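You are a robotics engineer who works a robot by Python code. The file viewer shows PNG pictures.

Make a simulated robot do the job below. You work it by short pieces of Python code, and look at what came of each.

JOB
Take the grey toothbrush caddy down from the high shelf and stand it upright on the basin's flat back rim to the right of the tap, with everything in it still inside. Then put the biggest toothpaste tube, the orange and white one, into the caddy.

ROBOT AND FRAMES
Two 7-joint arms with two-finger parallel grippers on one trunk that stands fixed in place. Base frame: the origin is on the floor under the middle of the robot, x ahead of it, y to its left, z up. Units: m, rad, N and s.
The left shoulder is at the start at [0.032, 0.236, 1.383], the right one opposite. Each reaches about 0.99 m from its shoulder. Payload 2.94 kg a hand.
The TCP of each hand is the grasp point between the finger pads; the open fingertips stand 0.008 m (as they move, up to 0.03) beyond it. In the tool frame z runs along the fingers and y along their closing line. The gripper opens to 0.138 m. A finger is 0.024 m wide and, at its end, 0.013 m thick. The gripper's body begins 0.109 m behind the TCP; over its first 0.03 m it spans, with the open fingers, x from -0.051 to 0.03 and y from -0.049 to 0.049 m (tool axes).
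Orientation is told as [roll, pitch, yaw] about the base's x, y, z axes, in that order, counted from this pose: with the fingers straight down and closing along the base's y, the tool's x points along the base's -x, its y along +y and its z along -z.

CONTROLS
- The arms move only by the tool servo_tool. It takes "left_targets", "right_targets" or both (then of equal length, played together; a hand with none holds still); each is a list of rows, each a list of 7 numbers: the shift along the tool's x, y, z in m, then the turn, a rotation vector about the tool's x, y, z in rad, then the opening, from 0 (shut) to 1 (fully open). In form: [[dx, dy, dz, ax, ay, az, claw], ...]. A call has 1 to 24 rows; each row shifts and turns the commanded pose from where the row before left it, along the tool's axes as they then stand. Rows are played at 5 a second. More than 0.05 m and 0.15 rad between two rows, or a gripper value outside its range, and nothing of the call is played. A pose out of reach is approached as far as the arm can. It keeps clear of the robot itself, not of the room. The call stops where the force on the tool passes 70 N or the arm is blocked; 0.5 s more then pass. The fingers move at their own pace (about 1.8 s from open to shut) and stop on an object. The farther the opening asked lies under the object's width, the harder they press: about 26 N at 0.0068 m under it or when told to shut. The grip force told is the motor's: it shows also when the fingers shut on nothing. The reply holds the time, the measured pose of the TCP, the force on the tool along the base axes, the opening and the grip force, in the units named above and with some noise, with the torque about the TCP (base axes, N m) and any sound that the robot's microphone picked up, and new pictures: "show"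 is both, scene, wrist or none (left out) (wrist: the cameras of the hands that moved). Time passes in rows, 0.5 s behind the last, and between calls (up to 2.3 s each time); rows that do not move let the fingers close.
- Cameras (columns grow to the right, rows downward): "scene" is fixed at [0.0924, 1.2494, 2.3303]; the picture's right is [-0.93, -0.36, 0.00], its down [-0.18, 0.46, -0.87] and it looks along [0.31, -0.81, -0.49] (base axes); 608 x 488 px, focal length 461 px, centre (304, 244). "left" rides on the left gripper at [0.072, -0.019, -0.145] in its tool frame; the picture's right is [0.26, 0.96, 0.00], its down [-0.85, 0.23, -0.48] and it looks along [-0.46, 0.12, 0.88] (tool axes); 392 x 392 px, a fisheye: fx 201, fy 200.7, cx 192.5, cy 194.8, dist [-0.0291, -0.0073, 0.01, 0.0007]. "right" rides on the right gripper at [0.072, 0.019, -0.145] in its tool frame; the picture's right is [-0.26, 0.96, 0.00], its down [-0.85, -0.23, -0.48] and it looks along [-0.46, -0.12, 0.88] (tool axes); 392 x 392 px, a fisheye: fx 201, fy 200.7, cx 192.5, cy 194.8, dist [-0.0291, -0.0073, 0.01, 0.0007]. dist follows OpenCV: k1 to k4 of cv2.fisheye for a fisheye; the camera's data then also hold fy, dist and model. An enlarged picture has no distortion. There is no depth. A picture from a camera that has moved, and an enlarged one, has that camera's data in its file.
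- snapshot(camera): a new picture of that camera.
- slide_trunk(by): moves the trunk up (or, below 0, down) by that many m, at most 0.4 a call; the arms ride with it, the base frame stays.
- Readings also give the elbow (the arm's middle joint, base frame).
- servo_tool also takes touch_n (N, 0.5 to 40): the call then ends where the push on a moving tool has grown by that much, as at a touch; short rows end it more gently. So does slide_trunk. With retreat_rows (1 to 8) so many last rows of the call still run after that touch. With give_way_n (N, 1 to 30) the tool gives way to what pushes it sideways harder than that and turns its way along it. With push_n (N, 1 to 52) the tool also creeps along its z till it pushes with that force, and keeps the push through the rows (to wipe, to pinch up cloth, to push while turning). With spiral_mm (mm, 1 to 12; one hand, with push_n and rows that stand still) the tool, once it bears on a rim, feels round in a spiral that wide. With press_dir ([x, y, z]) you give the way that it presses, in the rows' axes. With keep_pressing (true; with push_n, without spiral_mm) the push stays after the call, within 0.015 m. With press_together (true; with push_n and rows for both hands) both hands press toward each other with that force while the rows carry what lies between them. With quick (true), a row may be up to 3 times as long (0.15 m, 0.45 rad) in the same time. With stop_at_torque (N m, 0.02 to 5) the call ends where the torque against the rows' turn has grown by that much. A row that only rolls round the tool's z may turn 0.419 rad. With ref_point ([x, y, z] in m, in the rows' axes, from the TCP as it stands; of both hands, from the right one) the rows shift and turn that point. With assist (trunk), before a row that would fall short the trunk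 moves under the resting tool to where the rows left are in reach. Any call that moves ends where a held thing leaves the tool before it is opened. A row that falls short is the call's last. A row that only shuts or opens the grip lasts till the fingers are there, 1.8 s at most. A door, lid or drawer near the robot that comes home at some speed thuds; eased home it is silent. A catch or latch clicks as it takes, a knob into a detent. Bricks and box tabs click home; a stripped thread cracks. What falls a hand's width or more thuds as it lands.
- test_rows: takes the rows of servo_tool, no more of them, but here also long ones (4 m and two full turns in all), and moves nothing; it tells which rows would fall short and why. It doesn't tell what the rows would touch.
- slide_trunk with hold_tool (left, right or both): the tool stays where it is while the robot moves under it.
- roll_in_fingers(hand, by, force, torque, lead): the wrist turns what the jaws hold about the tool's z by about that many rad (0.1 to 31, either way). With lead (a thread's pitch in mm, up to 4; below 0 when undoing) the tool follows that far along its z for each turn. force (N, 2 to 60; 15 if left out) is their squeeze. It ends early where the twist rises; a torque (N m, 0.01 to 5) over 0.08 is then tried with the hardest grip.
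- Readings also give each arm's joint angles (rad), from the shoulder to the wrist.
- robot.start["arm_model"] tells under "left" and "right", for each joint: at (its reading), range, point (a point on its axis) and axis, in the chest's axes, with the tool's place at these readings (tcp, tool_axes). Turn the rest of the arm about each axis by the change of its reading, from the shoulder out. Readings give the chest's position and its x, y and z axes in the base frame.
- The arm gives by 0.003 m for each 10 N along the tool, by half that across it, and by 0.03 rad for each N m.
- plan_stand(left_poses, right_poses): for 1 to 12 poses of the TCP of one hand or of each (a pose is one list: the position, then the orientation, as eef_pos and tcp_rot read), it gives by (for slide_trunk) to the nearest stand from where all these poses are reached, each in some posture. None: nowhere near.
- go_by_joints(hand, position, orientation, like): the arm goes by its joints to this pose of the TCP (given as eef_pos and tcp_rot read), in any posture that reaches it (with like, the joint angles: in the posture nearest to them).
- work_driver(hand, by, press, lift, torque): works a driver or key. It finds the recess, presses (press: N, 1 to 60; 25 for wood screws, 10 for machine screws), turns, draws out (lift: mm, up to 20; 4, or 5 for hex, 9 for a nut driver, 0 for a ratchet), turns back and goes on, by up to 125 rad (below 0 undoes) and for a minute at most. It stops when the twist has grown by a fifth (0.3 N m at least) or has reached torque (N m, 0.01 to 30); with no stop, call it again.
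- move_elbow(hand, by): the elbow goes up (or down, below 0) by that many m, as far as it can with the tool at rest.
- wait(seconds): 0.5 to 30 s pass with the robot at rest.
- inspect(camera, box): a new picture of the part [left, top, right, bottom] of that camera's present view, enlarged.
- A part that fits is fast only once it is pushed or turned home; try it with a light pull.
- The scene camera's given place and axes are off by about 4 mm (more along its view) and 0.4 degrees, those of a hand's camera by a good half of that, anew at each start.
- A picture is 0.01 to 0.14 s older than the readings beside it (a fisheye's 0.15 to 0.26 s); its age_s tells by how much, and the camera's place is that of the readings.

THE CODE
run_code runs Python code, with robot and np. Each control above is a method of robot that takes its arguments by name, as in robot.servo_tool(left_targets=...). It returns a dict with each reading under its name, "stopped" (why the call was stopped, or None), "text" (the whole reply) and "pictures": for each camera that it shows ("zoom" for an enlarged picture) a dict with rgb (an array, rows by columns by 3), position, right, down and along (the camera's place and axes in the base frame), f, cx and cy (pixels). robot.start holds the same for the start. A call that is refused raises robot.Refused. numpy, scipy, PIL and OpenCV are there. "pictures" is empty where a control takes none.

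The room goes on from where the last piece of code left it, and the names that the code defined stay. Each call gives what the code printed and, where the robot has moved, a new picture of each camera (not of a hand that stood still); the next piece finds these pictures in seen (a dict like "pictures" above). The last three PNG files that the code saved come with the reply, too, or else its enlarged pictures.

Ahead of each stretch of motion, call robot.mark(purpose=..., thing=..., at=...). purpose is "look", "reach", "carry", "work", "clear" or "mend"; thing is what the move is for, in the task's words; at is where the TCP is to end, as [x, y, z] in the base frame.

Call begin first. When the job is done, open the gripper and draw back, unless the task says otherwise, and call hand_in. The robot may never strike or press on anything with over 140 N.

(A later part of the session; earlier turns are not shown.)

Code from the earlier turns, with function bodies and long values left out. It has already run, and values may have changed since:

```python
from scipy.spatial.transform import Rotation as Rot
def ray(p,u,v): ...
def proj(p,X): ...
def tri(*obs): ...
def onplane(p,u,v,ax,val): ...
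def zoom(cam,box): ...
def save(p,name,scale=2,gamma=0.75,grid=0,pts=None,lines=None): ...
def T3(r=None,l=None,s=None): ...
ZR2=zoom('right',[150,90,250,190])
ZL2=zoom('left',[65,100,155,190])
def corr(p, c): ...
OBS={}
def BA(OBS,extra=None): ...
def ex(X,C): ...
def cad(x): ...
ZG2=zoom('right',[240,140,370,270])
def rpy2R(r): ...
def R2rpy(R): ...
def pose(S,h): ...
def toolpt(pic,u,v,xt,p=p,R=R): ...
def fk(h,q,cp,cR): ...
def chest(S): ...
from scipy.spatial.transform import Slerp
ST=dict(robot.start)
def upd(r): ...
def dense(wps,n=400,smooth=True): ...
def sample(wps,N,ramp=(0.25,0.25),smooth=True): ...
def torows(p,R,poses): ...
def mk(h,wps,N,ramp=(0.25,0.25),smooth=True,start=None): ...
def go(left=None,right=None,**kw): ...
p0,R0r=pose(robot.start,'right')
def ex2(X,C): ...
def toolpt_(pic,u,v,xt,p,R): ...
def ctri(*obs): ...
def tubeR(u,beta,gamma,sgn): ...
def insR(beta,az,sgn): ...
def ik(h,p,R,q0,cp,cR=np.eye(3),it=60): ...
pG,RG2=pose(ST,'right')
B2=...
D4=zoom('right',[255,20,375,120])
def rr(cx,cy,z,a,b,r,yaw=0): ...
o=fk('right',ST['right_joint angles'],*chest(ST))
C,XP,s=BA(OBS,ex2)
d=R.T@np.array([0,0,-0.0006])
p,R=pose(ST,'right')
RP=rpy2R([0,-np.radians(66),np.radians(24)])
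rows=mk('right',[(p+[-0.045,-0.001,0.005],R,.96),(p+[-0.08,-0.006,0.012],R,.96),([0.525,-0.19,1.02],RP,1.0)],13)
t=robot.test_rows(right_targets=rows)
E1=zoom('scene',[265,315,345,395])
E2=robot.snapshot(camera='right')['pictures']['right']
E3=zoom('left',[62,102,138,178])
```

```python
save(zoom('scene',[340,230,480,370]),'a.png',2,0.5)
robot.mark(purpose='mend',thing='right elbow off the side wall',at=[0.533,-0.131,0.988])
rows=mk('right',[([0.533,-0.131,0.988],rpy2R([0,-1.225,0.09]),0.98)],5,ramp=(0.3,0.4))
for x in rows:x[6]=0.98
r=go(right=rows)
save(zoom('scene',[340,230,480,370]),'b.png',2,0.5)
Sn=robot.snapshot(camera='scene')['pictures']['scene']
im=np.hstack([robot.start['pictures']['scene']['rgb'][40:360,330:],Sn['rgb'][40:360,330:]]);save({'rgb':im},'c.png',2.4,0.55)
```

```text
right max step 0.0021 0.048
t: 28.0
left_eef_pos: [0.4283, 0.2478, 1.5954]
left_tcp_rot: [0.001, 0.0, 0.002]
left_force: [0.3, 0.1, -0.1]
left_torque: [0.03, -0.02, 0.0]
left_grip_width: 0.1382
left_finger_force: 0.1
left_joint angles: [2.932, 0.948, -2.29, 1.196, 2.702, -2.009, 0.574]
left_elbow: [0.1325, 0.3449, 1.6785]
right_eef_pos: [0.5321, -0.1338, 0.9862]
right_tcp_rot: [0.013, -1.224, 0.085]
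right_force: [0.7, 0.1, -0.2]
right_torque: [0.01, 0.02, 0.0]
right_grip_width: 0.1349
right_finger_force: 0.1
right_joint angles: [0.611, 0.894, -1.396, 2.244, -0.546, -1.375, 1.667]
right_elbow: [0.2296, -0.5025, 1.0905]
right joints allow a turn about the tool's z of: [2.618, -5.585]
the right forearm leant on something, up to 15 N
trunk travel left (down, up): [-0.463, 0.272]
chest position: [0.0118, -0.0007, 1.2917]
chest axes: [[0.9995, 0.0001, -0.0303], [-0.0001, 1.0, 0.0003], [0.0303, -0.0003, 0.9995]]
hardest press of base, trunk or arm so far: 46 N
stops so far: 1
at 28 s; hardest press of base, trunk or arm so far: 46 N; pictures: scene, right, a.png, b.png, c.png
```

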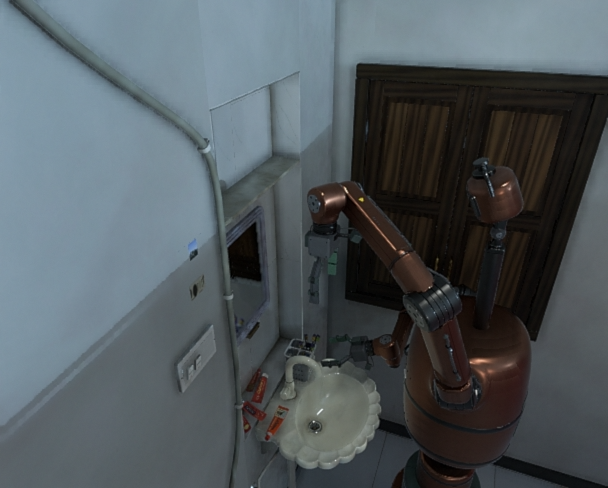

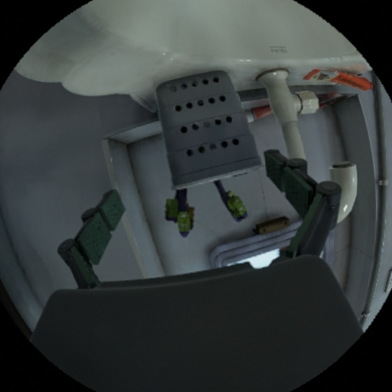

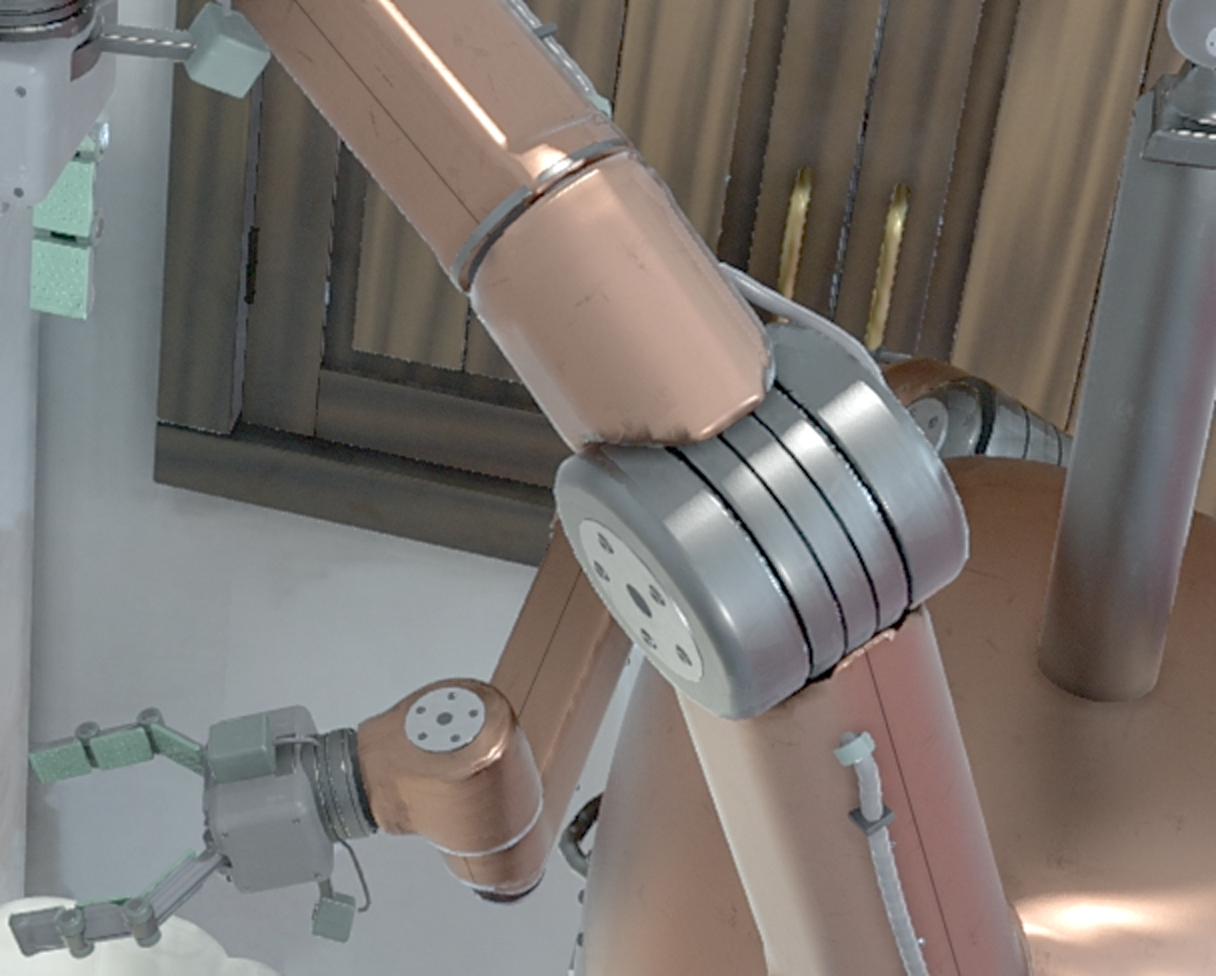

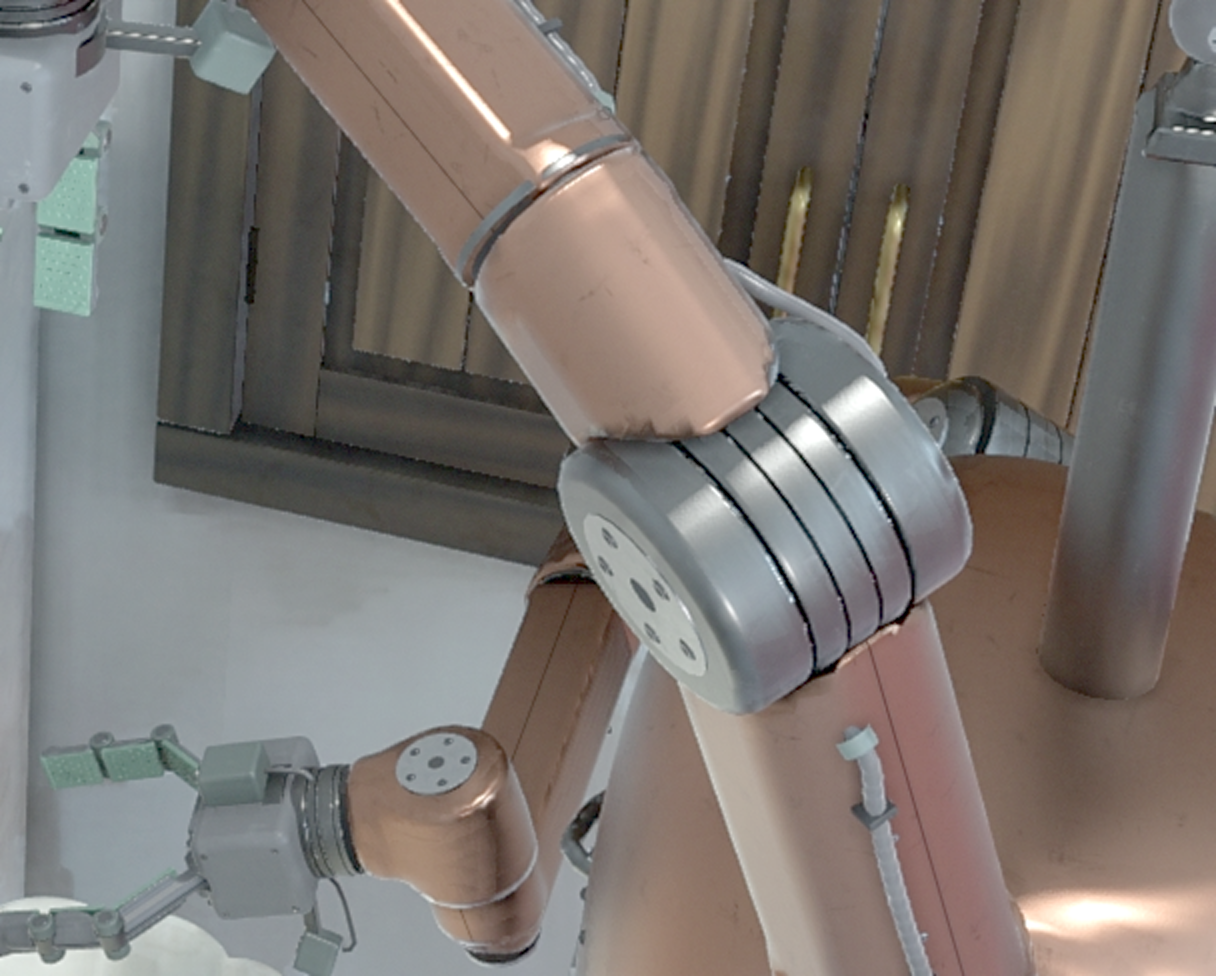

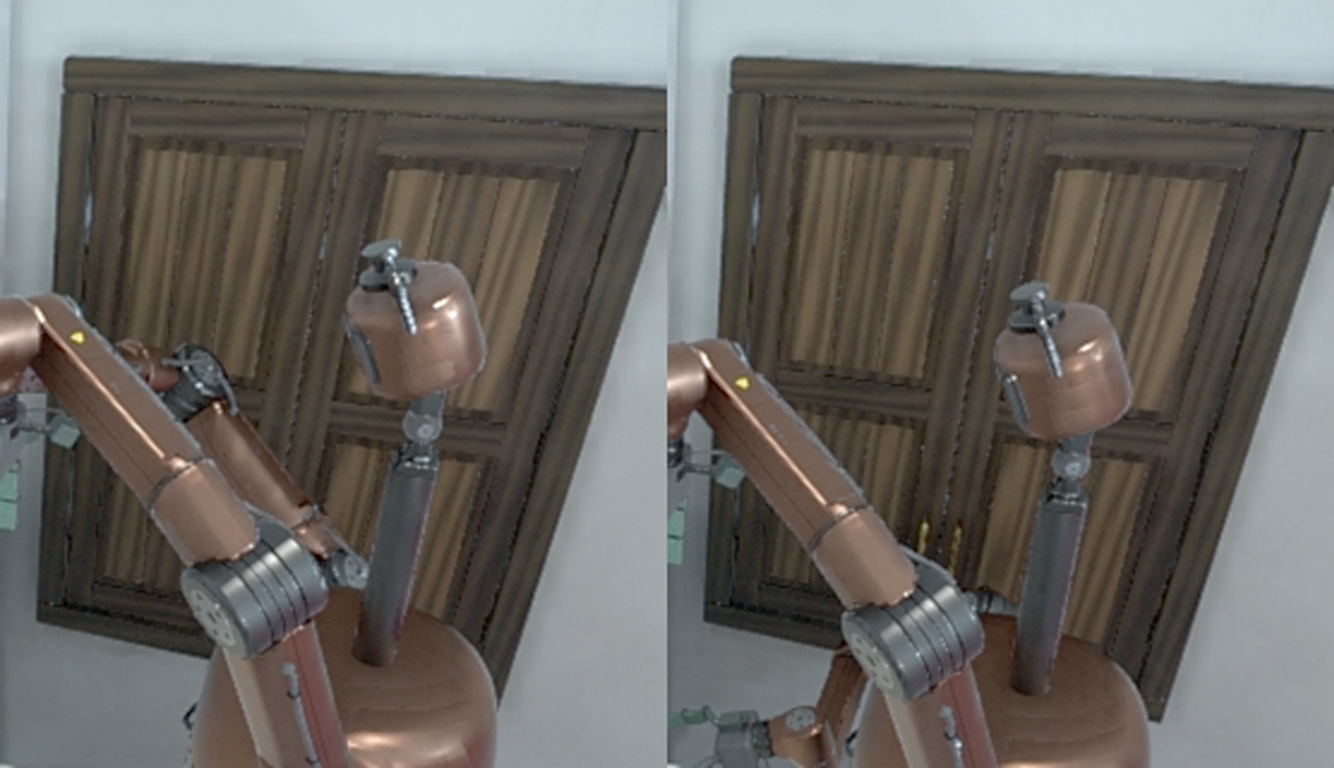

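```python
F0=robot.snapshot(camera='right')['pictures']['right']
F1=zoom('right',[300,45,380,125]);save(corr(F1,C['right']),'a.png',2.5,pts=[XP['cap end'],XP['crimp front'],XP['crimp back']])
F2=zoom('right',[135,65,285,215]);save(F2,'b.png',2.5)
F3f=robot.snapshot(camera='left')['pictures']['left'];F3pose=pose(ST,'left')
F3=zoom('left',[140,120,206,186]);save(corr(F3,C['left']),'c.png',2.5,pts=[XP['cap end'],XP['crimp front'],XP['crimp back']])
print('cabinet',ctri(('left',B2,752/2.5,260/2.5),('left',F3f,314,106)),onplane(B2,678/2.5,448/2.5,0,0.699),onplane(B2,653/2.5,256/2.5,2,0.0))
sc=corr(robot.start['pictures']['scene'],C['scene'])
print('switch',[onplane(sc,u,v,0,0.69) for u,v in [(177,364),(212,324),(216,351),(183,392)]])
```

```text
cabinet (array([0.1841, 0.8179, 0.8334]), [0.0021, 0.0021]) [0.699  0.846  0.7696] [0.209  0.8619 0.    ]
switch [array([0.69  , 0.5828, 1.5132]), array([0.69  , 0.4194, 1.5124]), array([0.69  , 0.4174, 1.4126]), array([0.69  , 0.5804, 1.4142])]
at 28 s; hardest press of base, trunk or arm so far: 46 N; pictures: a.png, b.png, c.png
```

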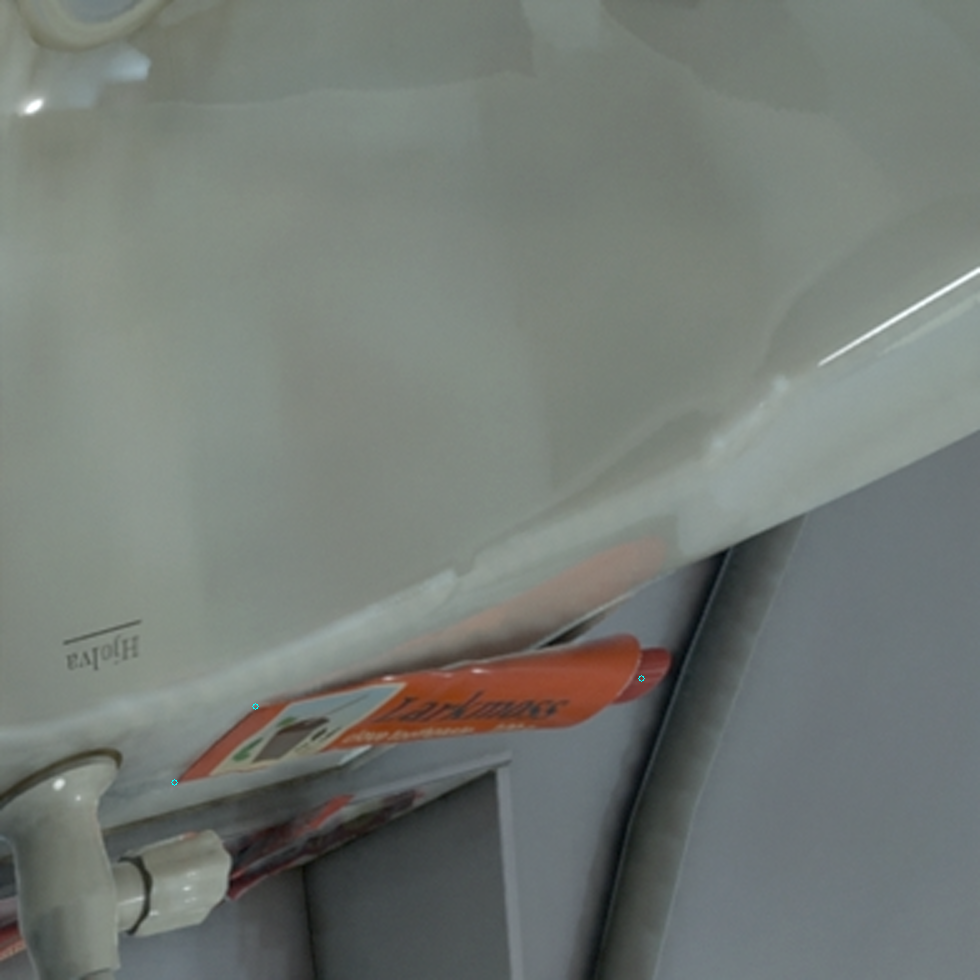

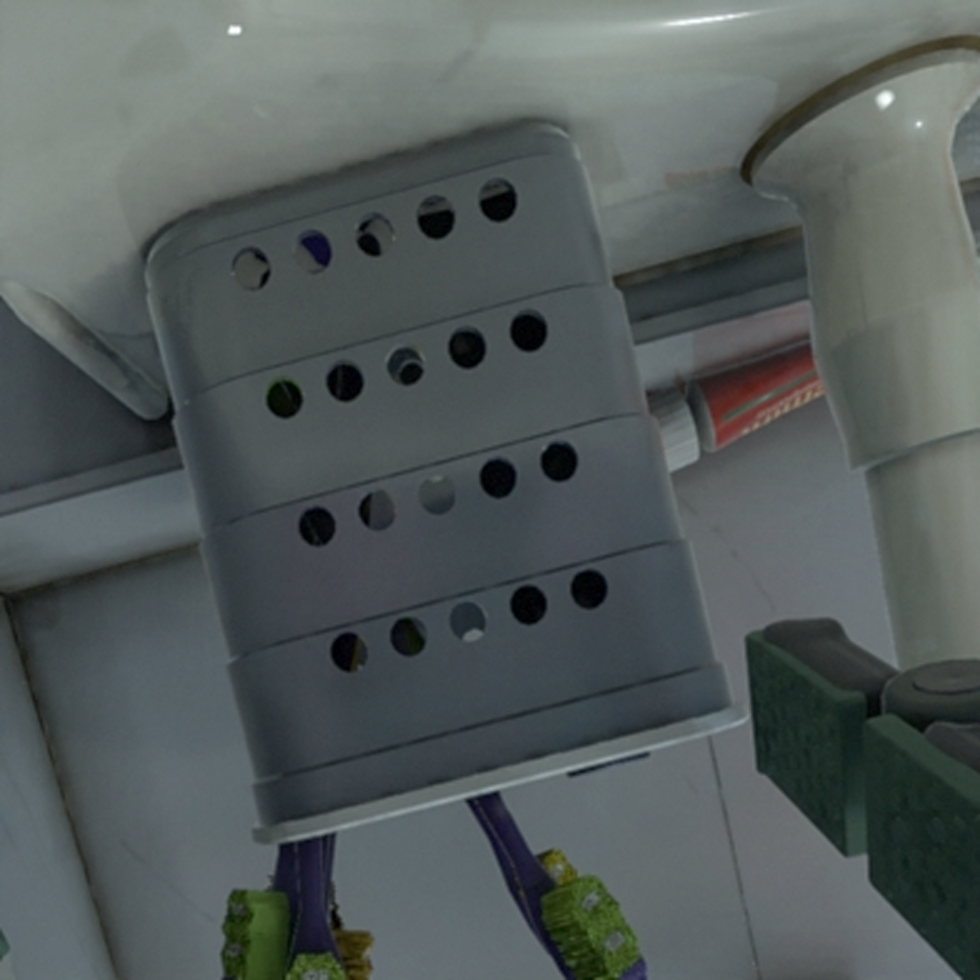

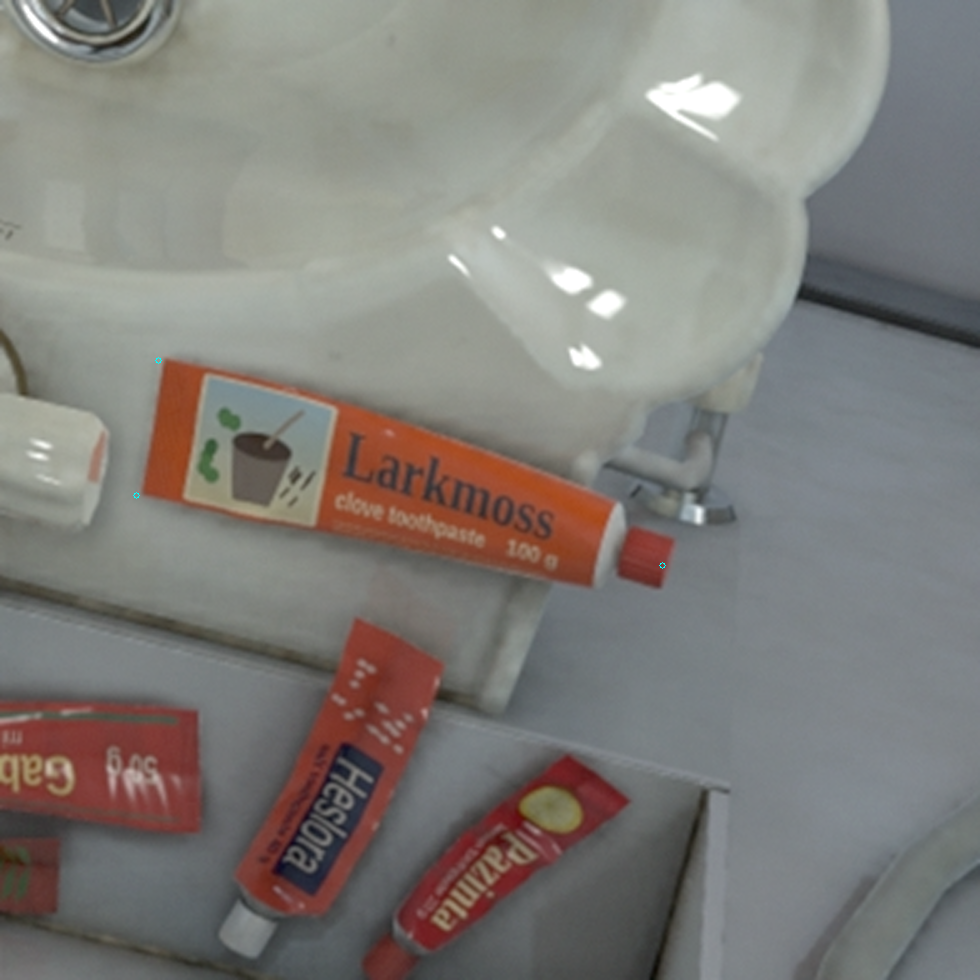

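```python
CE=XP['cap end'].copy();CR=(XP['crimp front']+XP['crimp back'])/2;U=(CE-CR)/np.linalg.norm(CE-CR)
RT=tubeR(U,30,45,1)
TG=CE-0.016*U-0.028*RT[:,2];PRE=TG-0.065*RT[:,2]
print(TG,PRE,R2rpy(RT))
def handpts(p,R,w):
    L={}
    box=lambda xs,ys,zs:np.array([[x,y,z] for x in xs for y in ys for z in zs])@R.T+p
    L['body']=box((-.03,.03),(-.05,.05),(-.109,-.17));L['green']=box((-.051,),(-.02,.02),(-.115,-.155))
    L['cam']=box((.055,.095),(-.04,0),(-.135,-.175));L['tip']=box((-.012,.012),(-w/2-.013,w/2+.013),(.03,));L['knuckle']=box((-.014,.014),(-w/2-.022,w/2+.022),(0,-.055))
    return L
for k,v in handpts(TG,RT,0.045).items(): print(k,'xmax',v[v[:,0].argmax()].round(3),'zmin',v[v[:,2].argmin()].round(3))
p,R=pose(ST,'left')
sl=Slerp([0,1],Rot.from_matrix([R,RT]))
wp=[([0.50,0.29,1.28],sl(0.42).as_matrix(),0.7),([0.565,0.345,1.01],sl(0.9).as_matrix(),0.33),(PRE,RT,0.33)]
rows=mk('left',wp,24,ramp=(0.15,0.3))
print(robot.test_rows(left_targets=rows)['text'])
q=np.array(ST['left_joint angles'])
for P,Q,g in sample([(p,R,1)]+wp,24,(0.15,0.3)):
    q,e,pts=ik('left',P,Q,q,*chest(ST),it=6);print(q.round(2),round(e,4),'elbow',pts[3].round(2),'wrist',pts[5].round(2))
```

```text
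[0.6167098  0.27512582 0.89178204] [0.59171288 0.32727135 0.92146364] [-0.99396152  0.57847454  0.7887886 ]
body xmax [0.628 0.377 0.96 ] zmin [0.557 0.383 0.89 ]
green xmax [0.617 0.396 0.93 ] zmin [0.588 0.399 0.902]
cam xmax [0.561 0.348 1.012] zmin [0.532 0.351 0.983]
tip xmax [0.661 0.256 0.896] zmin [0.61  0.26  0.847]
knuckle xmax [0.657 0.281 0.915] zmin [0.593 0.286 0.853]
left max step 0.038 0.099
every row is in reach
[ 2.78  1.07 -1.94  1.25  2.55 -2.01  0.76] 0.0268 elbow [0.16 0.38 1.66] wrist [0.43 0.25 1.85]
[ 2.69  1.13 -1.79  1.31  2.51 -2.01  0.86] 0.0291 elbow [0.18 0.41 1.64] wrist [0.43 0.26 1.83]
[ 2.61  1.2  -1.7   1.41  2.49 -2.01  0.95] 0.0125 elbow [0.18 0.43 1.62] wrist [0.44 0.27 1.81]
[ 2.51  1.28 -1.62  1.52  2.47 -1.97  1.03] 0.0001 elbow [0.19 0.46 1.59] wrist [0.45 0.29 1.77]
[ 2.41  1.36 -1.56  1.61  2.45 -1.89  1.09] 0.0001 elbow [0.19 0.49 1.57] wrist [0.46 0.31 1.73]
[ 2.31  1.42 -1.51  1.7   2.43 -1.8   1.13] 0.0 elbow [0.19 0.51 1.54] wrist [0.46 0.33 1.69]
[ 2.21  1.48 -1.47  1.77  2.41 -1.71  1.15] 0.0 elbow [0.19 0.53 1.52] wrist [0.47 0.34 1.65]
[ 2.1   1.53 -1.44  1.84  2.39 -1.62  1.17] 0.0 elbow [0.19 0.54 1.5 ] wrist [0.48 0.36 1.61]
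[ 2.    1.58 -1.42  1.89  2.37 -1.52  1.17] 0.0 elbow [0.18 0.55 1.48] wrist [0.48 0.38 1.57]
[ 1.89  1.61 -1.4   1.93  2.35 -1.42  1.16] 0.0 elbow [0.17 0.56 1.46] wrist [0.49 0.4  1.53]
[ 1.78  1.65 -1.38  1.95  2.35 -1.32  1.14] 0.0 elbow [0.17 0.57 1.45] wrist [0.49 0.42 1.48]
[ 1.66  1.67 -1.37  1.96  2.35 -1.21  1.11] 0.0 elbow [0.16 0.58 1.43] wrist [0.49 0.44 1.44]
[ 1.54  1.69 -1.36  1.95  2.38 -1.1   1.07] 0.0 elbow [0.16 0.59 1.42] wrist [0.49 0.47 1.39]
[ 1.41  1.69 -1.33  1.93  2.42 -1.01  1.01] 0.0 elbow [0.15 0.59 1.41] wrist [0.49 0.49 1.34]
[ 1.27  1.67 -1.29  1.89  2.47 -0.92  0.94] 0.0 elbow [0.16 0.59 1.39] wrist [0.49 0.51 1.29]
[ 1.11  1.64 -1.22  1.84  2.53 -0.86  0.87] 0.0 elbow [0.16 0.6  1.37] wrist [0.49 0.53 1.25]
[ 0.93  1.59 -1.1   1.77  2.58 -0.81  0.81] 0.0001 elbow [0.17 0.6  1.34] wrist [0.49 0.54 1.2 ]
[ 0.74  1.51 -0.94  1.71  2.58 -0.79  0.79] 0.0001 elbow [0.17 0.6  1.3 ] wrist [0.48 0.55 1.15]
[ 0.6   1.42 -0.79  1.67  2.5  -0.79  0.82] 0.0001 elbow [0.17 0.6  1.26] wrist [0.49 0.55 1.11]
[ 0.49  1.33 -0.66  1.64  2.4  -0.81  0.87] 0.0001 elbow [0.16 0.6  1.22] wrist [0.49 0.54 1.09]
[ 0.42  1.24 -0.56  1.62  2.31 -0.83  0.91] 0.0001 elbow [0.16 0.59 1.19] wrist [0.49 0.54 1.07]
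[ 0.37  1.17 -0.47  1.6   2.22 -0.86  0.95] 0.0001 elbow [0.15 0.58 1.16] wrist [0.49 0.54 1.05]
[ 0.33  1.11 -0.4   1.59  2.15 -0.89  0.98] 0.0001 elbow [0.15 0.57 1.14] wrist [0.49 0.53 1.04]
[ 0.31  1.07 -0.35  1.59  2.09 -0.93  1.01] 0.0 elbow [0.15 0.57 1.12] wrist [0.49 0.53 1.04]
at 28 s; hardest press of base, trunk or arm so far: 46 N; pictures: scene
```

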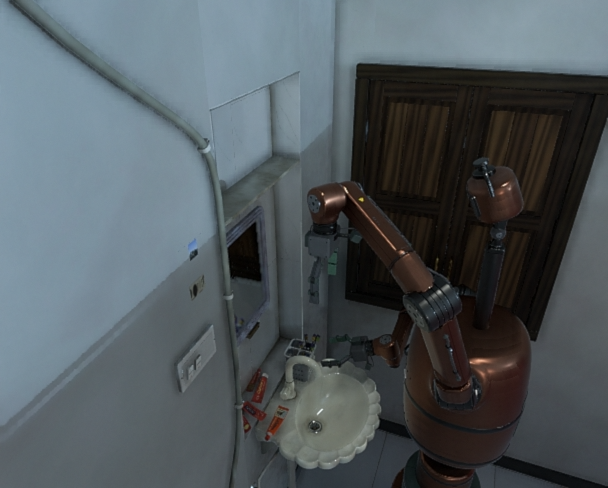

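```python
robot.mark(purpose='reach',thing='orange and white toothpaste tube',at=[float(x) for x in TG])
r=go(left=rows)
G0=robot.snapshot(camera='left')['pictures']['left'];G0pose=pose(ST,'left')
u,v=proj(G0,CE);print(u,v)
G1=zoom('left',[int(u-70),int(v-80),int(u+70),int(v+60)]);save(corr(G1,C['left']),'a.png',2.5,pts=[CE,XP['crimp front'],XP['crimp back']])
G2=zoom('right',[310,65,390,145]);save(G2,'b.png',2.5)
G3=zoom('scene',[235,388,335,488]);save(G3,'c.png',2)
```

```text
t: 33.4
left_eef_pos: [0.5918, 0.327, 0.921]
left_tcp_rot: [-0.991, 0.577, 0.784]
left_force: [-0.4, -0.2, -0.2]
left_torque: [-0.03, -0.01, -0.04]
left_grip_width: 0.0451
left_finger_force: 0.0
left_joint angles: [0.724, 1.319, -1.058, 1.503, 2.751, -0.717, 0.586]
left_elbow: [0.2021, 0.5867, 1.2334]
right_eef_pos: [0.5309, -0.1329, 0.987]
right_tcp_rot: [0.011, -1.224, 0.087]
right_force: [0.7, 0.1, 0.1]
right_torque: [-0.01, -0.02, -0.01]
right_grip_width: 0.1349
right_finger_force: 0.1
right_joint angles: [0.611, 0.892, -1.396, 2.243, -0.548, -1.375, 1.667]
right_elbow: [0.2293, -0.4998, 1.0877]
left joints allow a turn about the tool's z of: [4.014, -2.443]
trunk travel left (down, up): [-0.463, 0.272]
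chest position: [0.0119, -0.0002, 1.2919]
chest axes: [[0.9995, 0.0, -0.0304], [0.0, 1.0, -0.0001], [0.0304, 0.0001, 0.9995]]
hardest press of base, trunk or arm so far: 46 N
stops so far: 1
190.94199083688883 165.3769381861091
at 33 s; hardest press of base, trunk or arm so far: 46 N; pictures: scene, left, a.png, b.png, c.png
```

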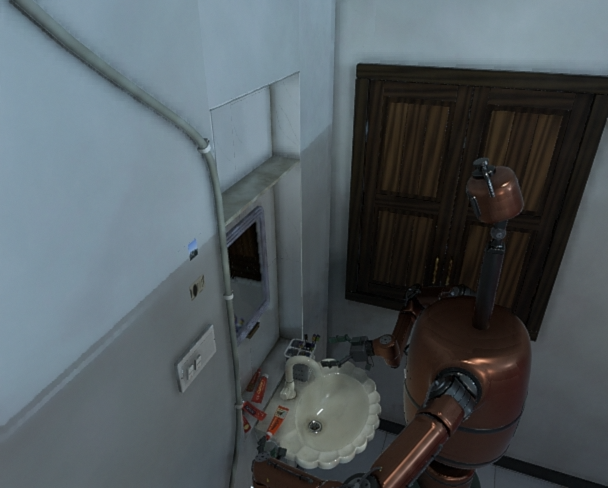

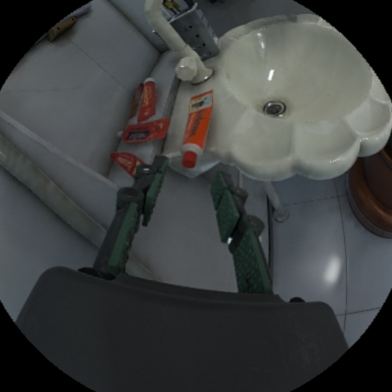

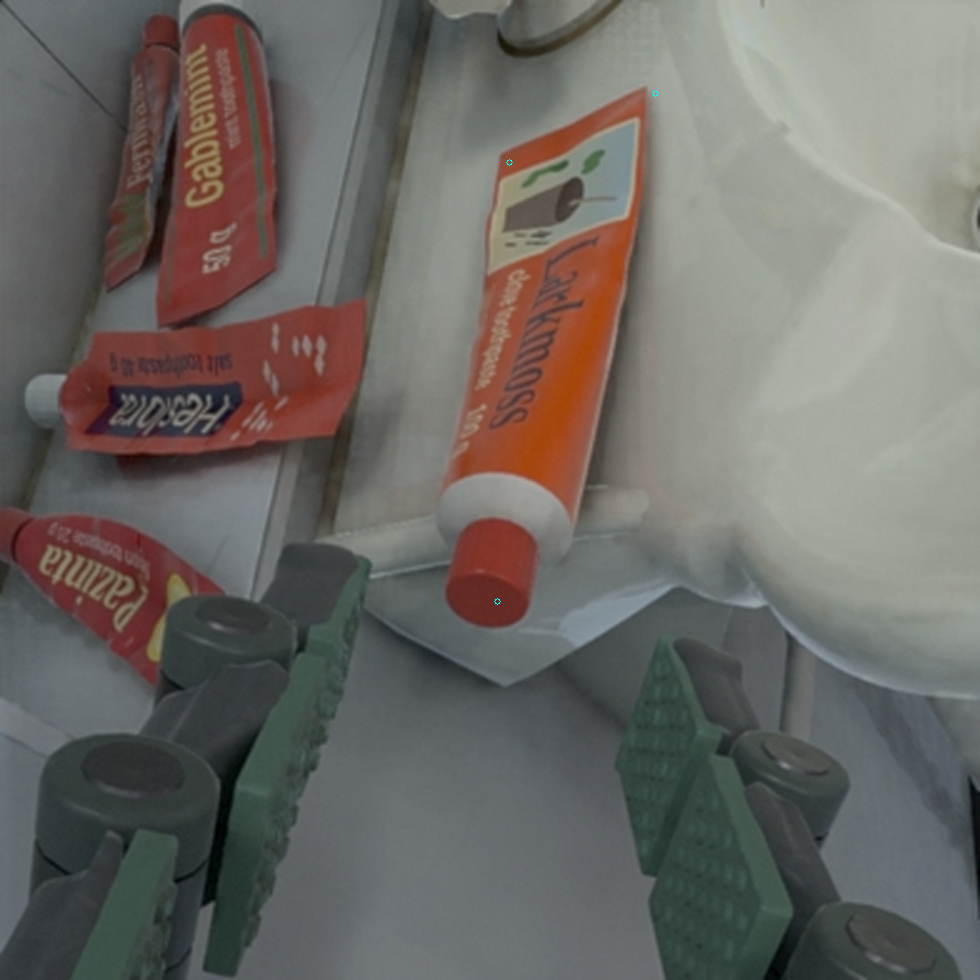

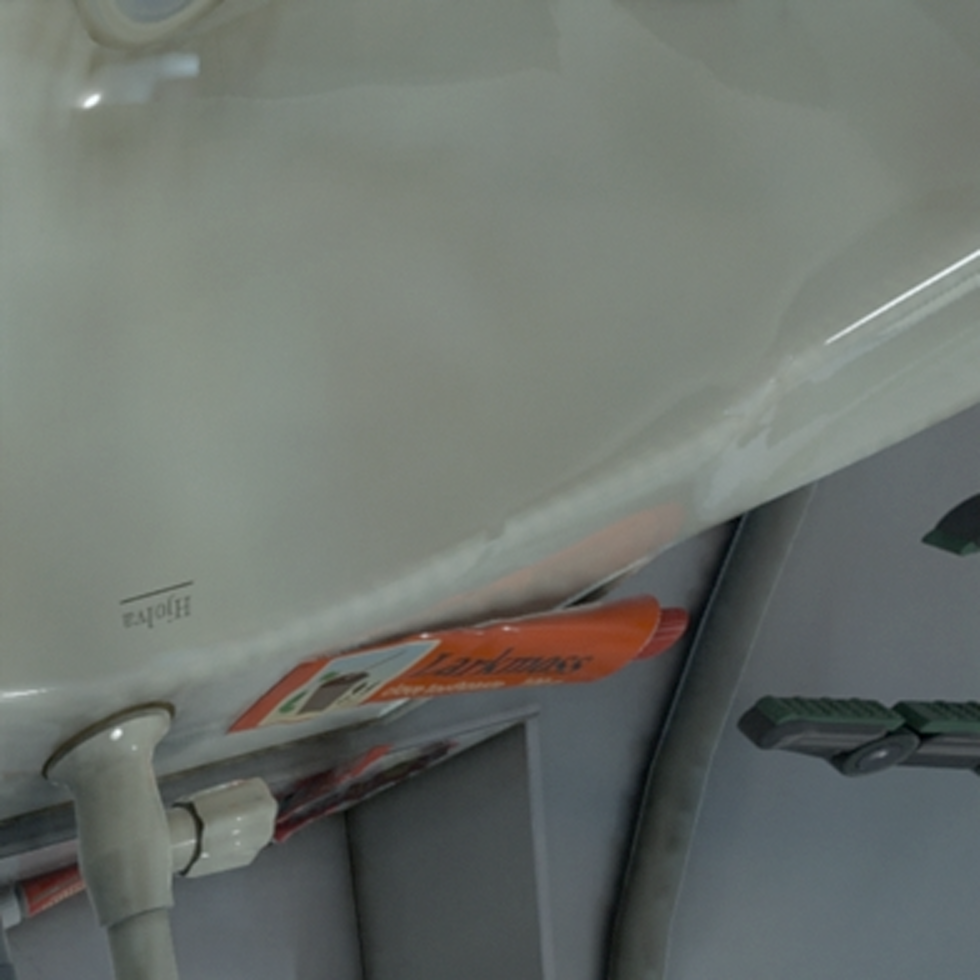

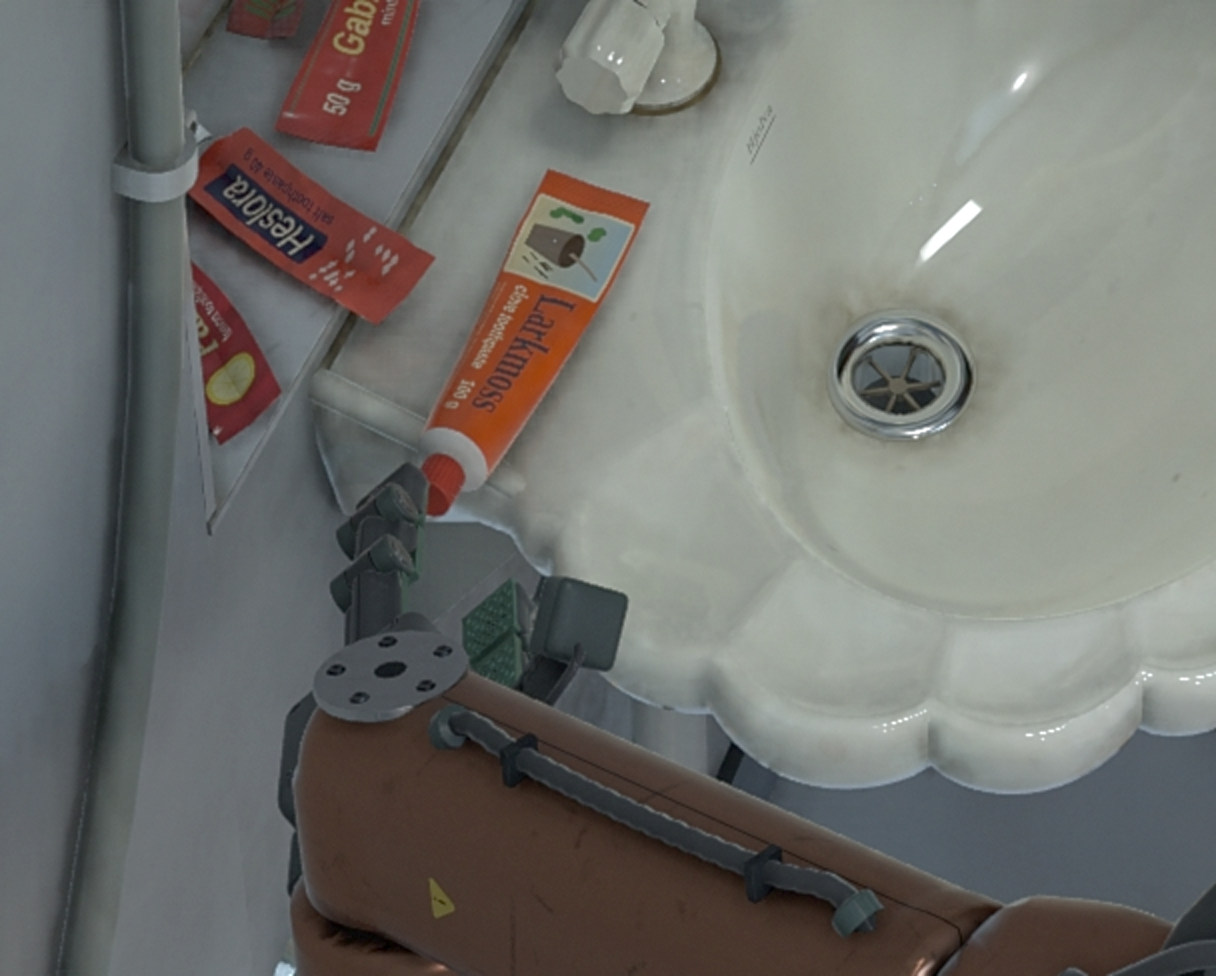

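```python
for k,uv in {'crimp front':(647,86),'crimp back':(501,154),'cap end':(488,597),'hes1':(365,298),'hes2':(335,433),'gab1':(276,268),'gab2':(159,325)}.items():
    OBS[k].append(('left',G1,uv[0]/2.5,uv[1]/2.5))
OBS['crimp front'].append(('right',G2,300/2.5,663/2.5));OBS['crimp back'].append(('right',G2,228/2.5,732/2.5))
OBS['jL']=[('left',G1,232/2.5,615/2.5),('right',G2,872/2.5,755/2.5),('scene',G3,401/2,502/2)]
def ex3(X,C):
    a=corr(G1,C['left'])
    j1,j2,k1,k2=[toolpt_(a,u/2.5,v/2.5,.014,*G0pose) for u,v in [(232,615),(797,756),(133,768),(886,944)]]
    return ex2(X,C)+[(j1[1]+j2[1])/0.001,(k1[1]+k2[1])/0.001,(j1[2]-j2[2])/.001,(k1[2]-k2[2])/.001]
C,XP,s=BA(OBS,ex3)
print(s.cost,{k:v.round(4) for k,v in C.items()},np.round(ex3(XP,C),1))
p,R=G0pose
for k in ['crimp front','crimp back','cap end','jL']: print(k,XP[k].round(4),(R.T@(XP[k]-p)).round(4),[np.round(proj(corr(pp,C[c]),XP[k])-[u,v],1).tolist() for c,pp,u,v in OBS[k]])
a=corr(G1,C['left'])
print('tips',toolpt_(a,372/2.5,560/2.5,.012,p,R),toolpt_(a,660/2.5,638/2.5,.012,p,R),toolpt_(a,615/2.5,768/2.5,-.012,p,R))
print('crimp width',np.linalg.norm(XP['crimp front']-XP['crimp back']))
```

```text
21.49669698498401 {'scene': array([-0.0047, -0.008 ,  0.0006, -0.0005,  0.0003,  0.0046]), 'right': array([ 0.0001,  0.0005, -0.0002,  0.0027,  0.0027, -0.0023]), 'left': array([-0.0024, -0.0006, -0.0003,  0.0026,  0.001 ,  0.0018])} [ 1.  -0.1  0.1  0.1  0.1  0.2  0.4 -0.1 -0.4 -0.5 -0. ]
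crimp front [0.6111 0.097  0.8598] [0.0913 0.014  0.2202] [[-0.0, 0.7], [-0.6, -0.2], [-0.1, 0.0], [-0.0, 0.2], [0.1, 0.0], [2.4, -1.2]]
crimp back [0.656  0.0974 0.8617] [ 0.0654 -0.0191  0.2361] [[-0.1, -0.4], [-0.1, -0.1], [-0.1, 0.4], [0.3, 0.3], [0.4, -0.1]]
cap end [0.6269 0.2684 0.881 ] [-0.008  -0.0007  0.0787] [[-0.3, -0.7], [-0.2, 0.2], [-0.1, 1.5], [-0.3, -0.1]]
jL [0.6097 0.3223 0.9546] [ 0.0105 -0.0366 -0.0048] [[-0.1, -0.0], [0.1, -0.7], [-0.4, -1.6]]
tips [ 0.012      -0.0223101   0.02430176] [0.012      0.0220584  0.02312764] [-0.012       0.02280844  0.0255082 ]
crimp width 0.04491852854335878
at 33 s; hardest press of base, trunk or arm so far: 46 N; pictures: none, as the robot has not moved
```

```python
def finger_lines(p,R,w,zt):
    return [np.array([[.012,s*w/2,zt-.032],[.012,s*w/2,zt],[-.012,s*w/2,zt],[-.012,s*w/2,zt-.032]])@R.T+p for s in(-1,1)]
G4=zoom('right',[350,90,392,132]);save(corr(G4,C['right']),'a.png',2.5,0.55,lines=finger_lines(p,R,0.0451,0.028))
save(corr(G1,C['left']),'b.png',2.5,0.6,lines=finger_lines(p,R,0.0451,0.028))
print('open tip left',toolpt_(corr(ZL2,C['left']),618/2.5,645/2.5,.012,*pose(robot.start,'left')),'right',toolpt_(corr(ZG2,C['right']),52,88.5,.012,p0,R0r))
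OP=np.array([0.666,-0.071,0.994])
RI=insR(30,173,1)
ins=lambda h: OP+[0,0,h+0.159]-0.027*RI[:,2]   # TCP with the crimp h over the rim
sl=Slerp([0,1],Rot.from_matrix([RT,RI]))
wp=[(TG,RT,.33),(TG+[-0.005,0,0.06],sl(0.08).as_matrix(),.33),([0.58,0.20,1.15],sl(0.55).as_matrix(),.33),([0.60,0.10,1.27],sl(0.9).as_matrix(),.33),([0.63,0.0,1.29],RI,.33),(ins(0.08),RI,.33),(ins(-0.128),RI,.33)]
print(robot.test_rows(left_targets=torows(p,R,[(np.array(a),b,c) for a,b,c in wp]))['text'])
```

```text
open tip left [ 0.012      -0.06765056  0.00416735] right [0.012      0.06699049 0.00264086]
every row is in reach
at 33 s; hardest press of base, trunk or arm so far: 46 N; pictures: scene, a.png, b.png
```

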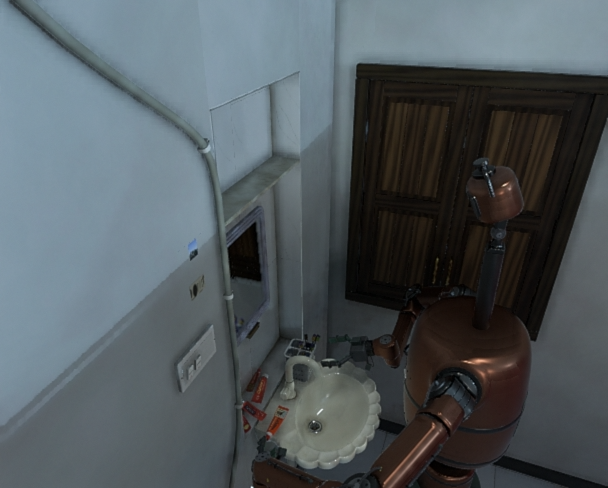

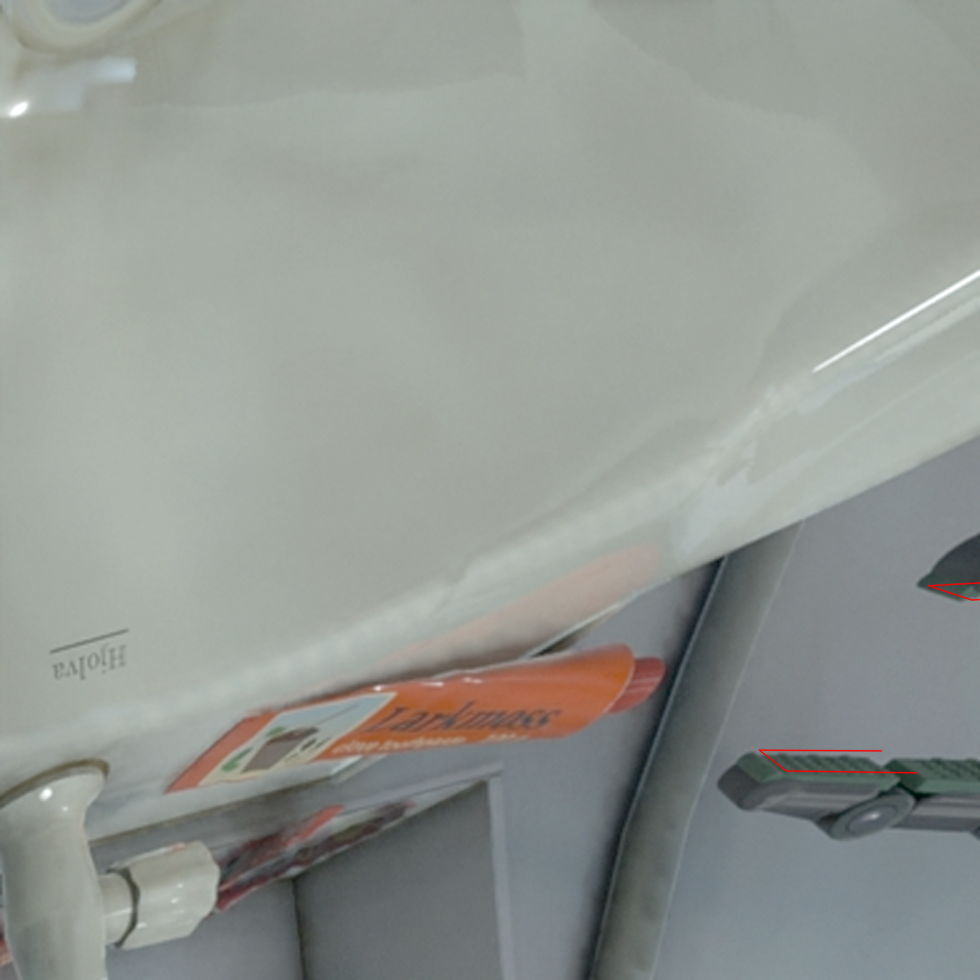

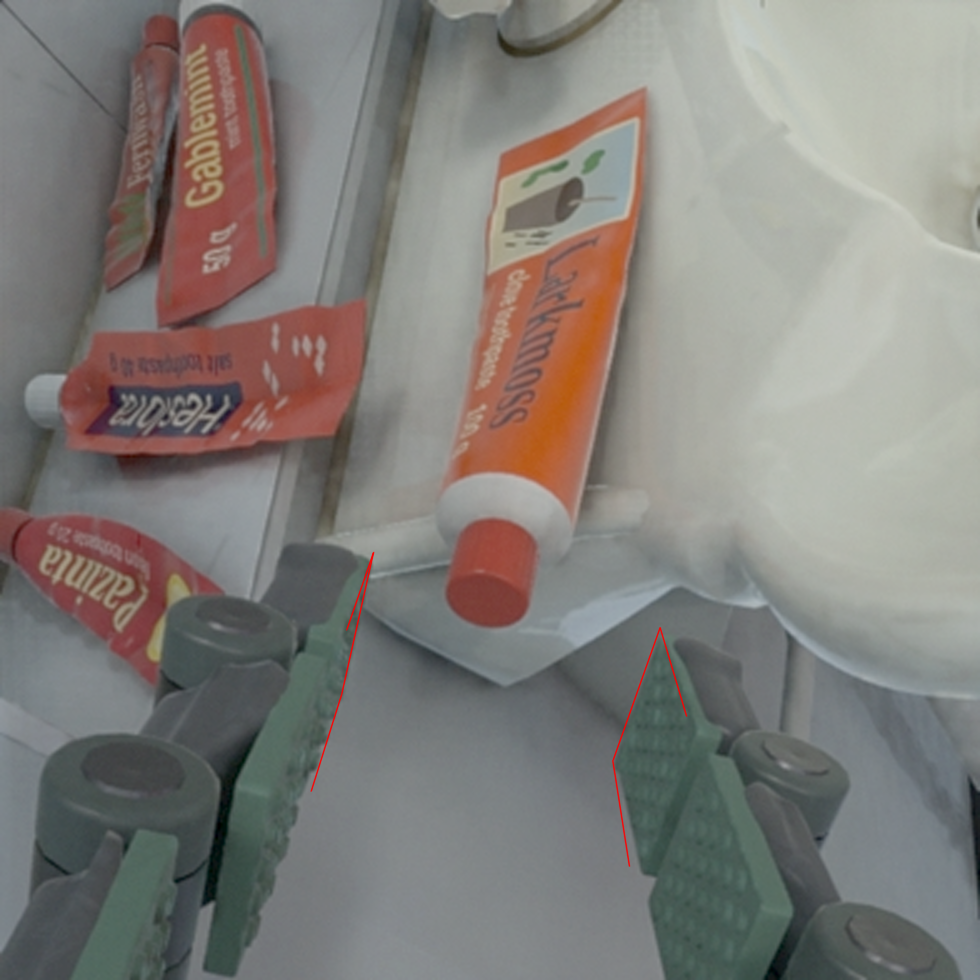

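```python
w=np.array([1,2.5,3,2.5,1.5,0.6]);w/=w.sum()
rows=[[-0.001*a,-0.0005*a,0.063*a,0,0,0,0.33] for a in map(float,w)]
r=go(left=rows)
H0pose=pose(ST,'left');print(H0pose[1].T@(XP['cap end']-H0pose[0]))
H1=zoom('left',[130,120,250,240]);save(H1,'a.png',2.5,0.6)
H2=zoom('right',[350,90,392,132]);save(H2,'b.png',2.5,0.55)
```

```text
t: 35.2
left_eef_pos: [0.616, 0.2762, 0.892]
left_tcp_rot: [-0.991, 0.577, 0.784]
left_force: [0.5, -0.3, 0.1]
left_torque: [0.0, 0.05, -0.02]
left_grip_width: 0.0451
left_finger_force: 0.0
left_joint angles: [0.635, 1.159, -0.892, 1.508, 2.456, -0.667, 0.787]
left_elbow: [0.2149, 0.5636, 1.1751]
right_eef_pos: [0.5308, -0.1327, 0.9873]
right_tcp_rot: [0.011, -1.224, 0.085]
right_force: [-0.4, -0.2, -0.4]
right_torque: [-0.01, 0.01, 0.02]
right_grip_width: 0.1349
right_finger_force: 0.1
right_joint angles: [0.611, 0.892, -1.396, 2.246, -0.546, -1.379, 1.665]
right_elbow: [0.2293, -0.4998, 1.0877]
left joints allow a turn about the tool's z of: [4.014, -2.443]
trunk travel left (down, up): [-0.463, 0.272]
chest position: [0.0109, 0.001, 1.2914]
chest axes: [[0.9995, 0.0, -0.0307], [0.0, 1.0, -0.0002], [0.0307, 0.0002, 0.9995]]
hardest press of base, trunk or arm so far: 46 N
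stops so far: 1
[-0.00786215 -0.00052094  0.01544465]
at 35 s; hardest press of base, trunk or arm so far: 46 N; pictures: scene, left, a.png, b.png
```

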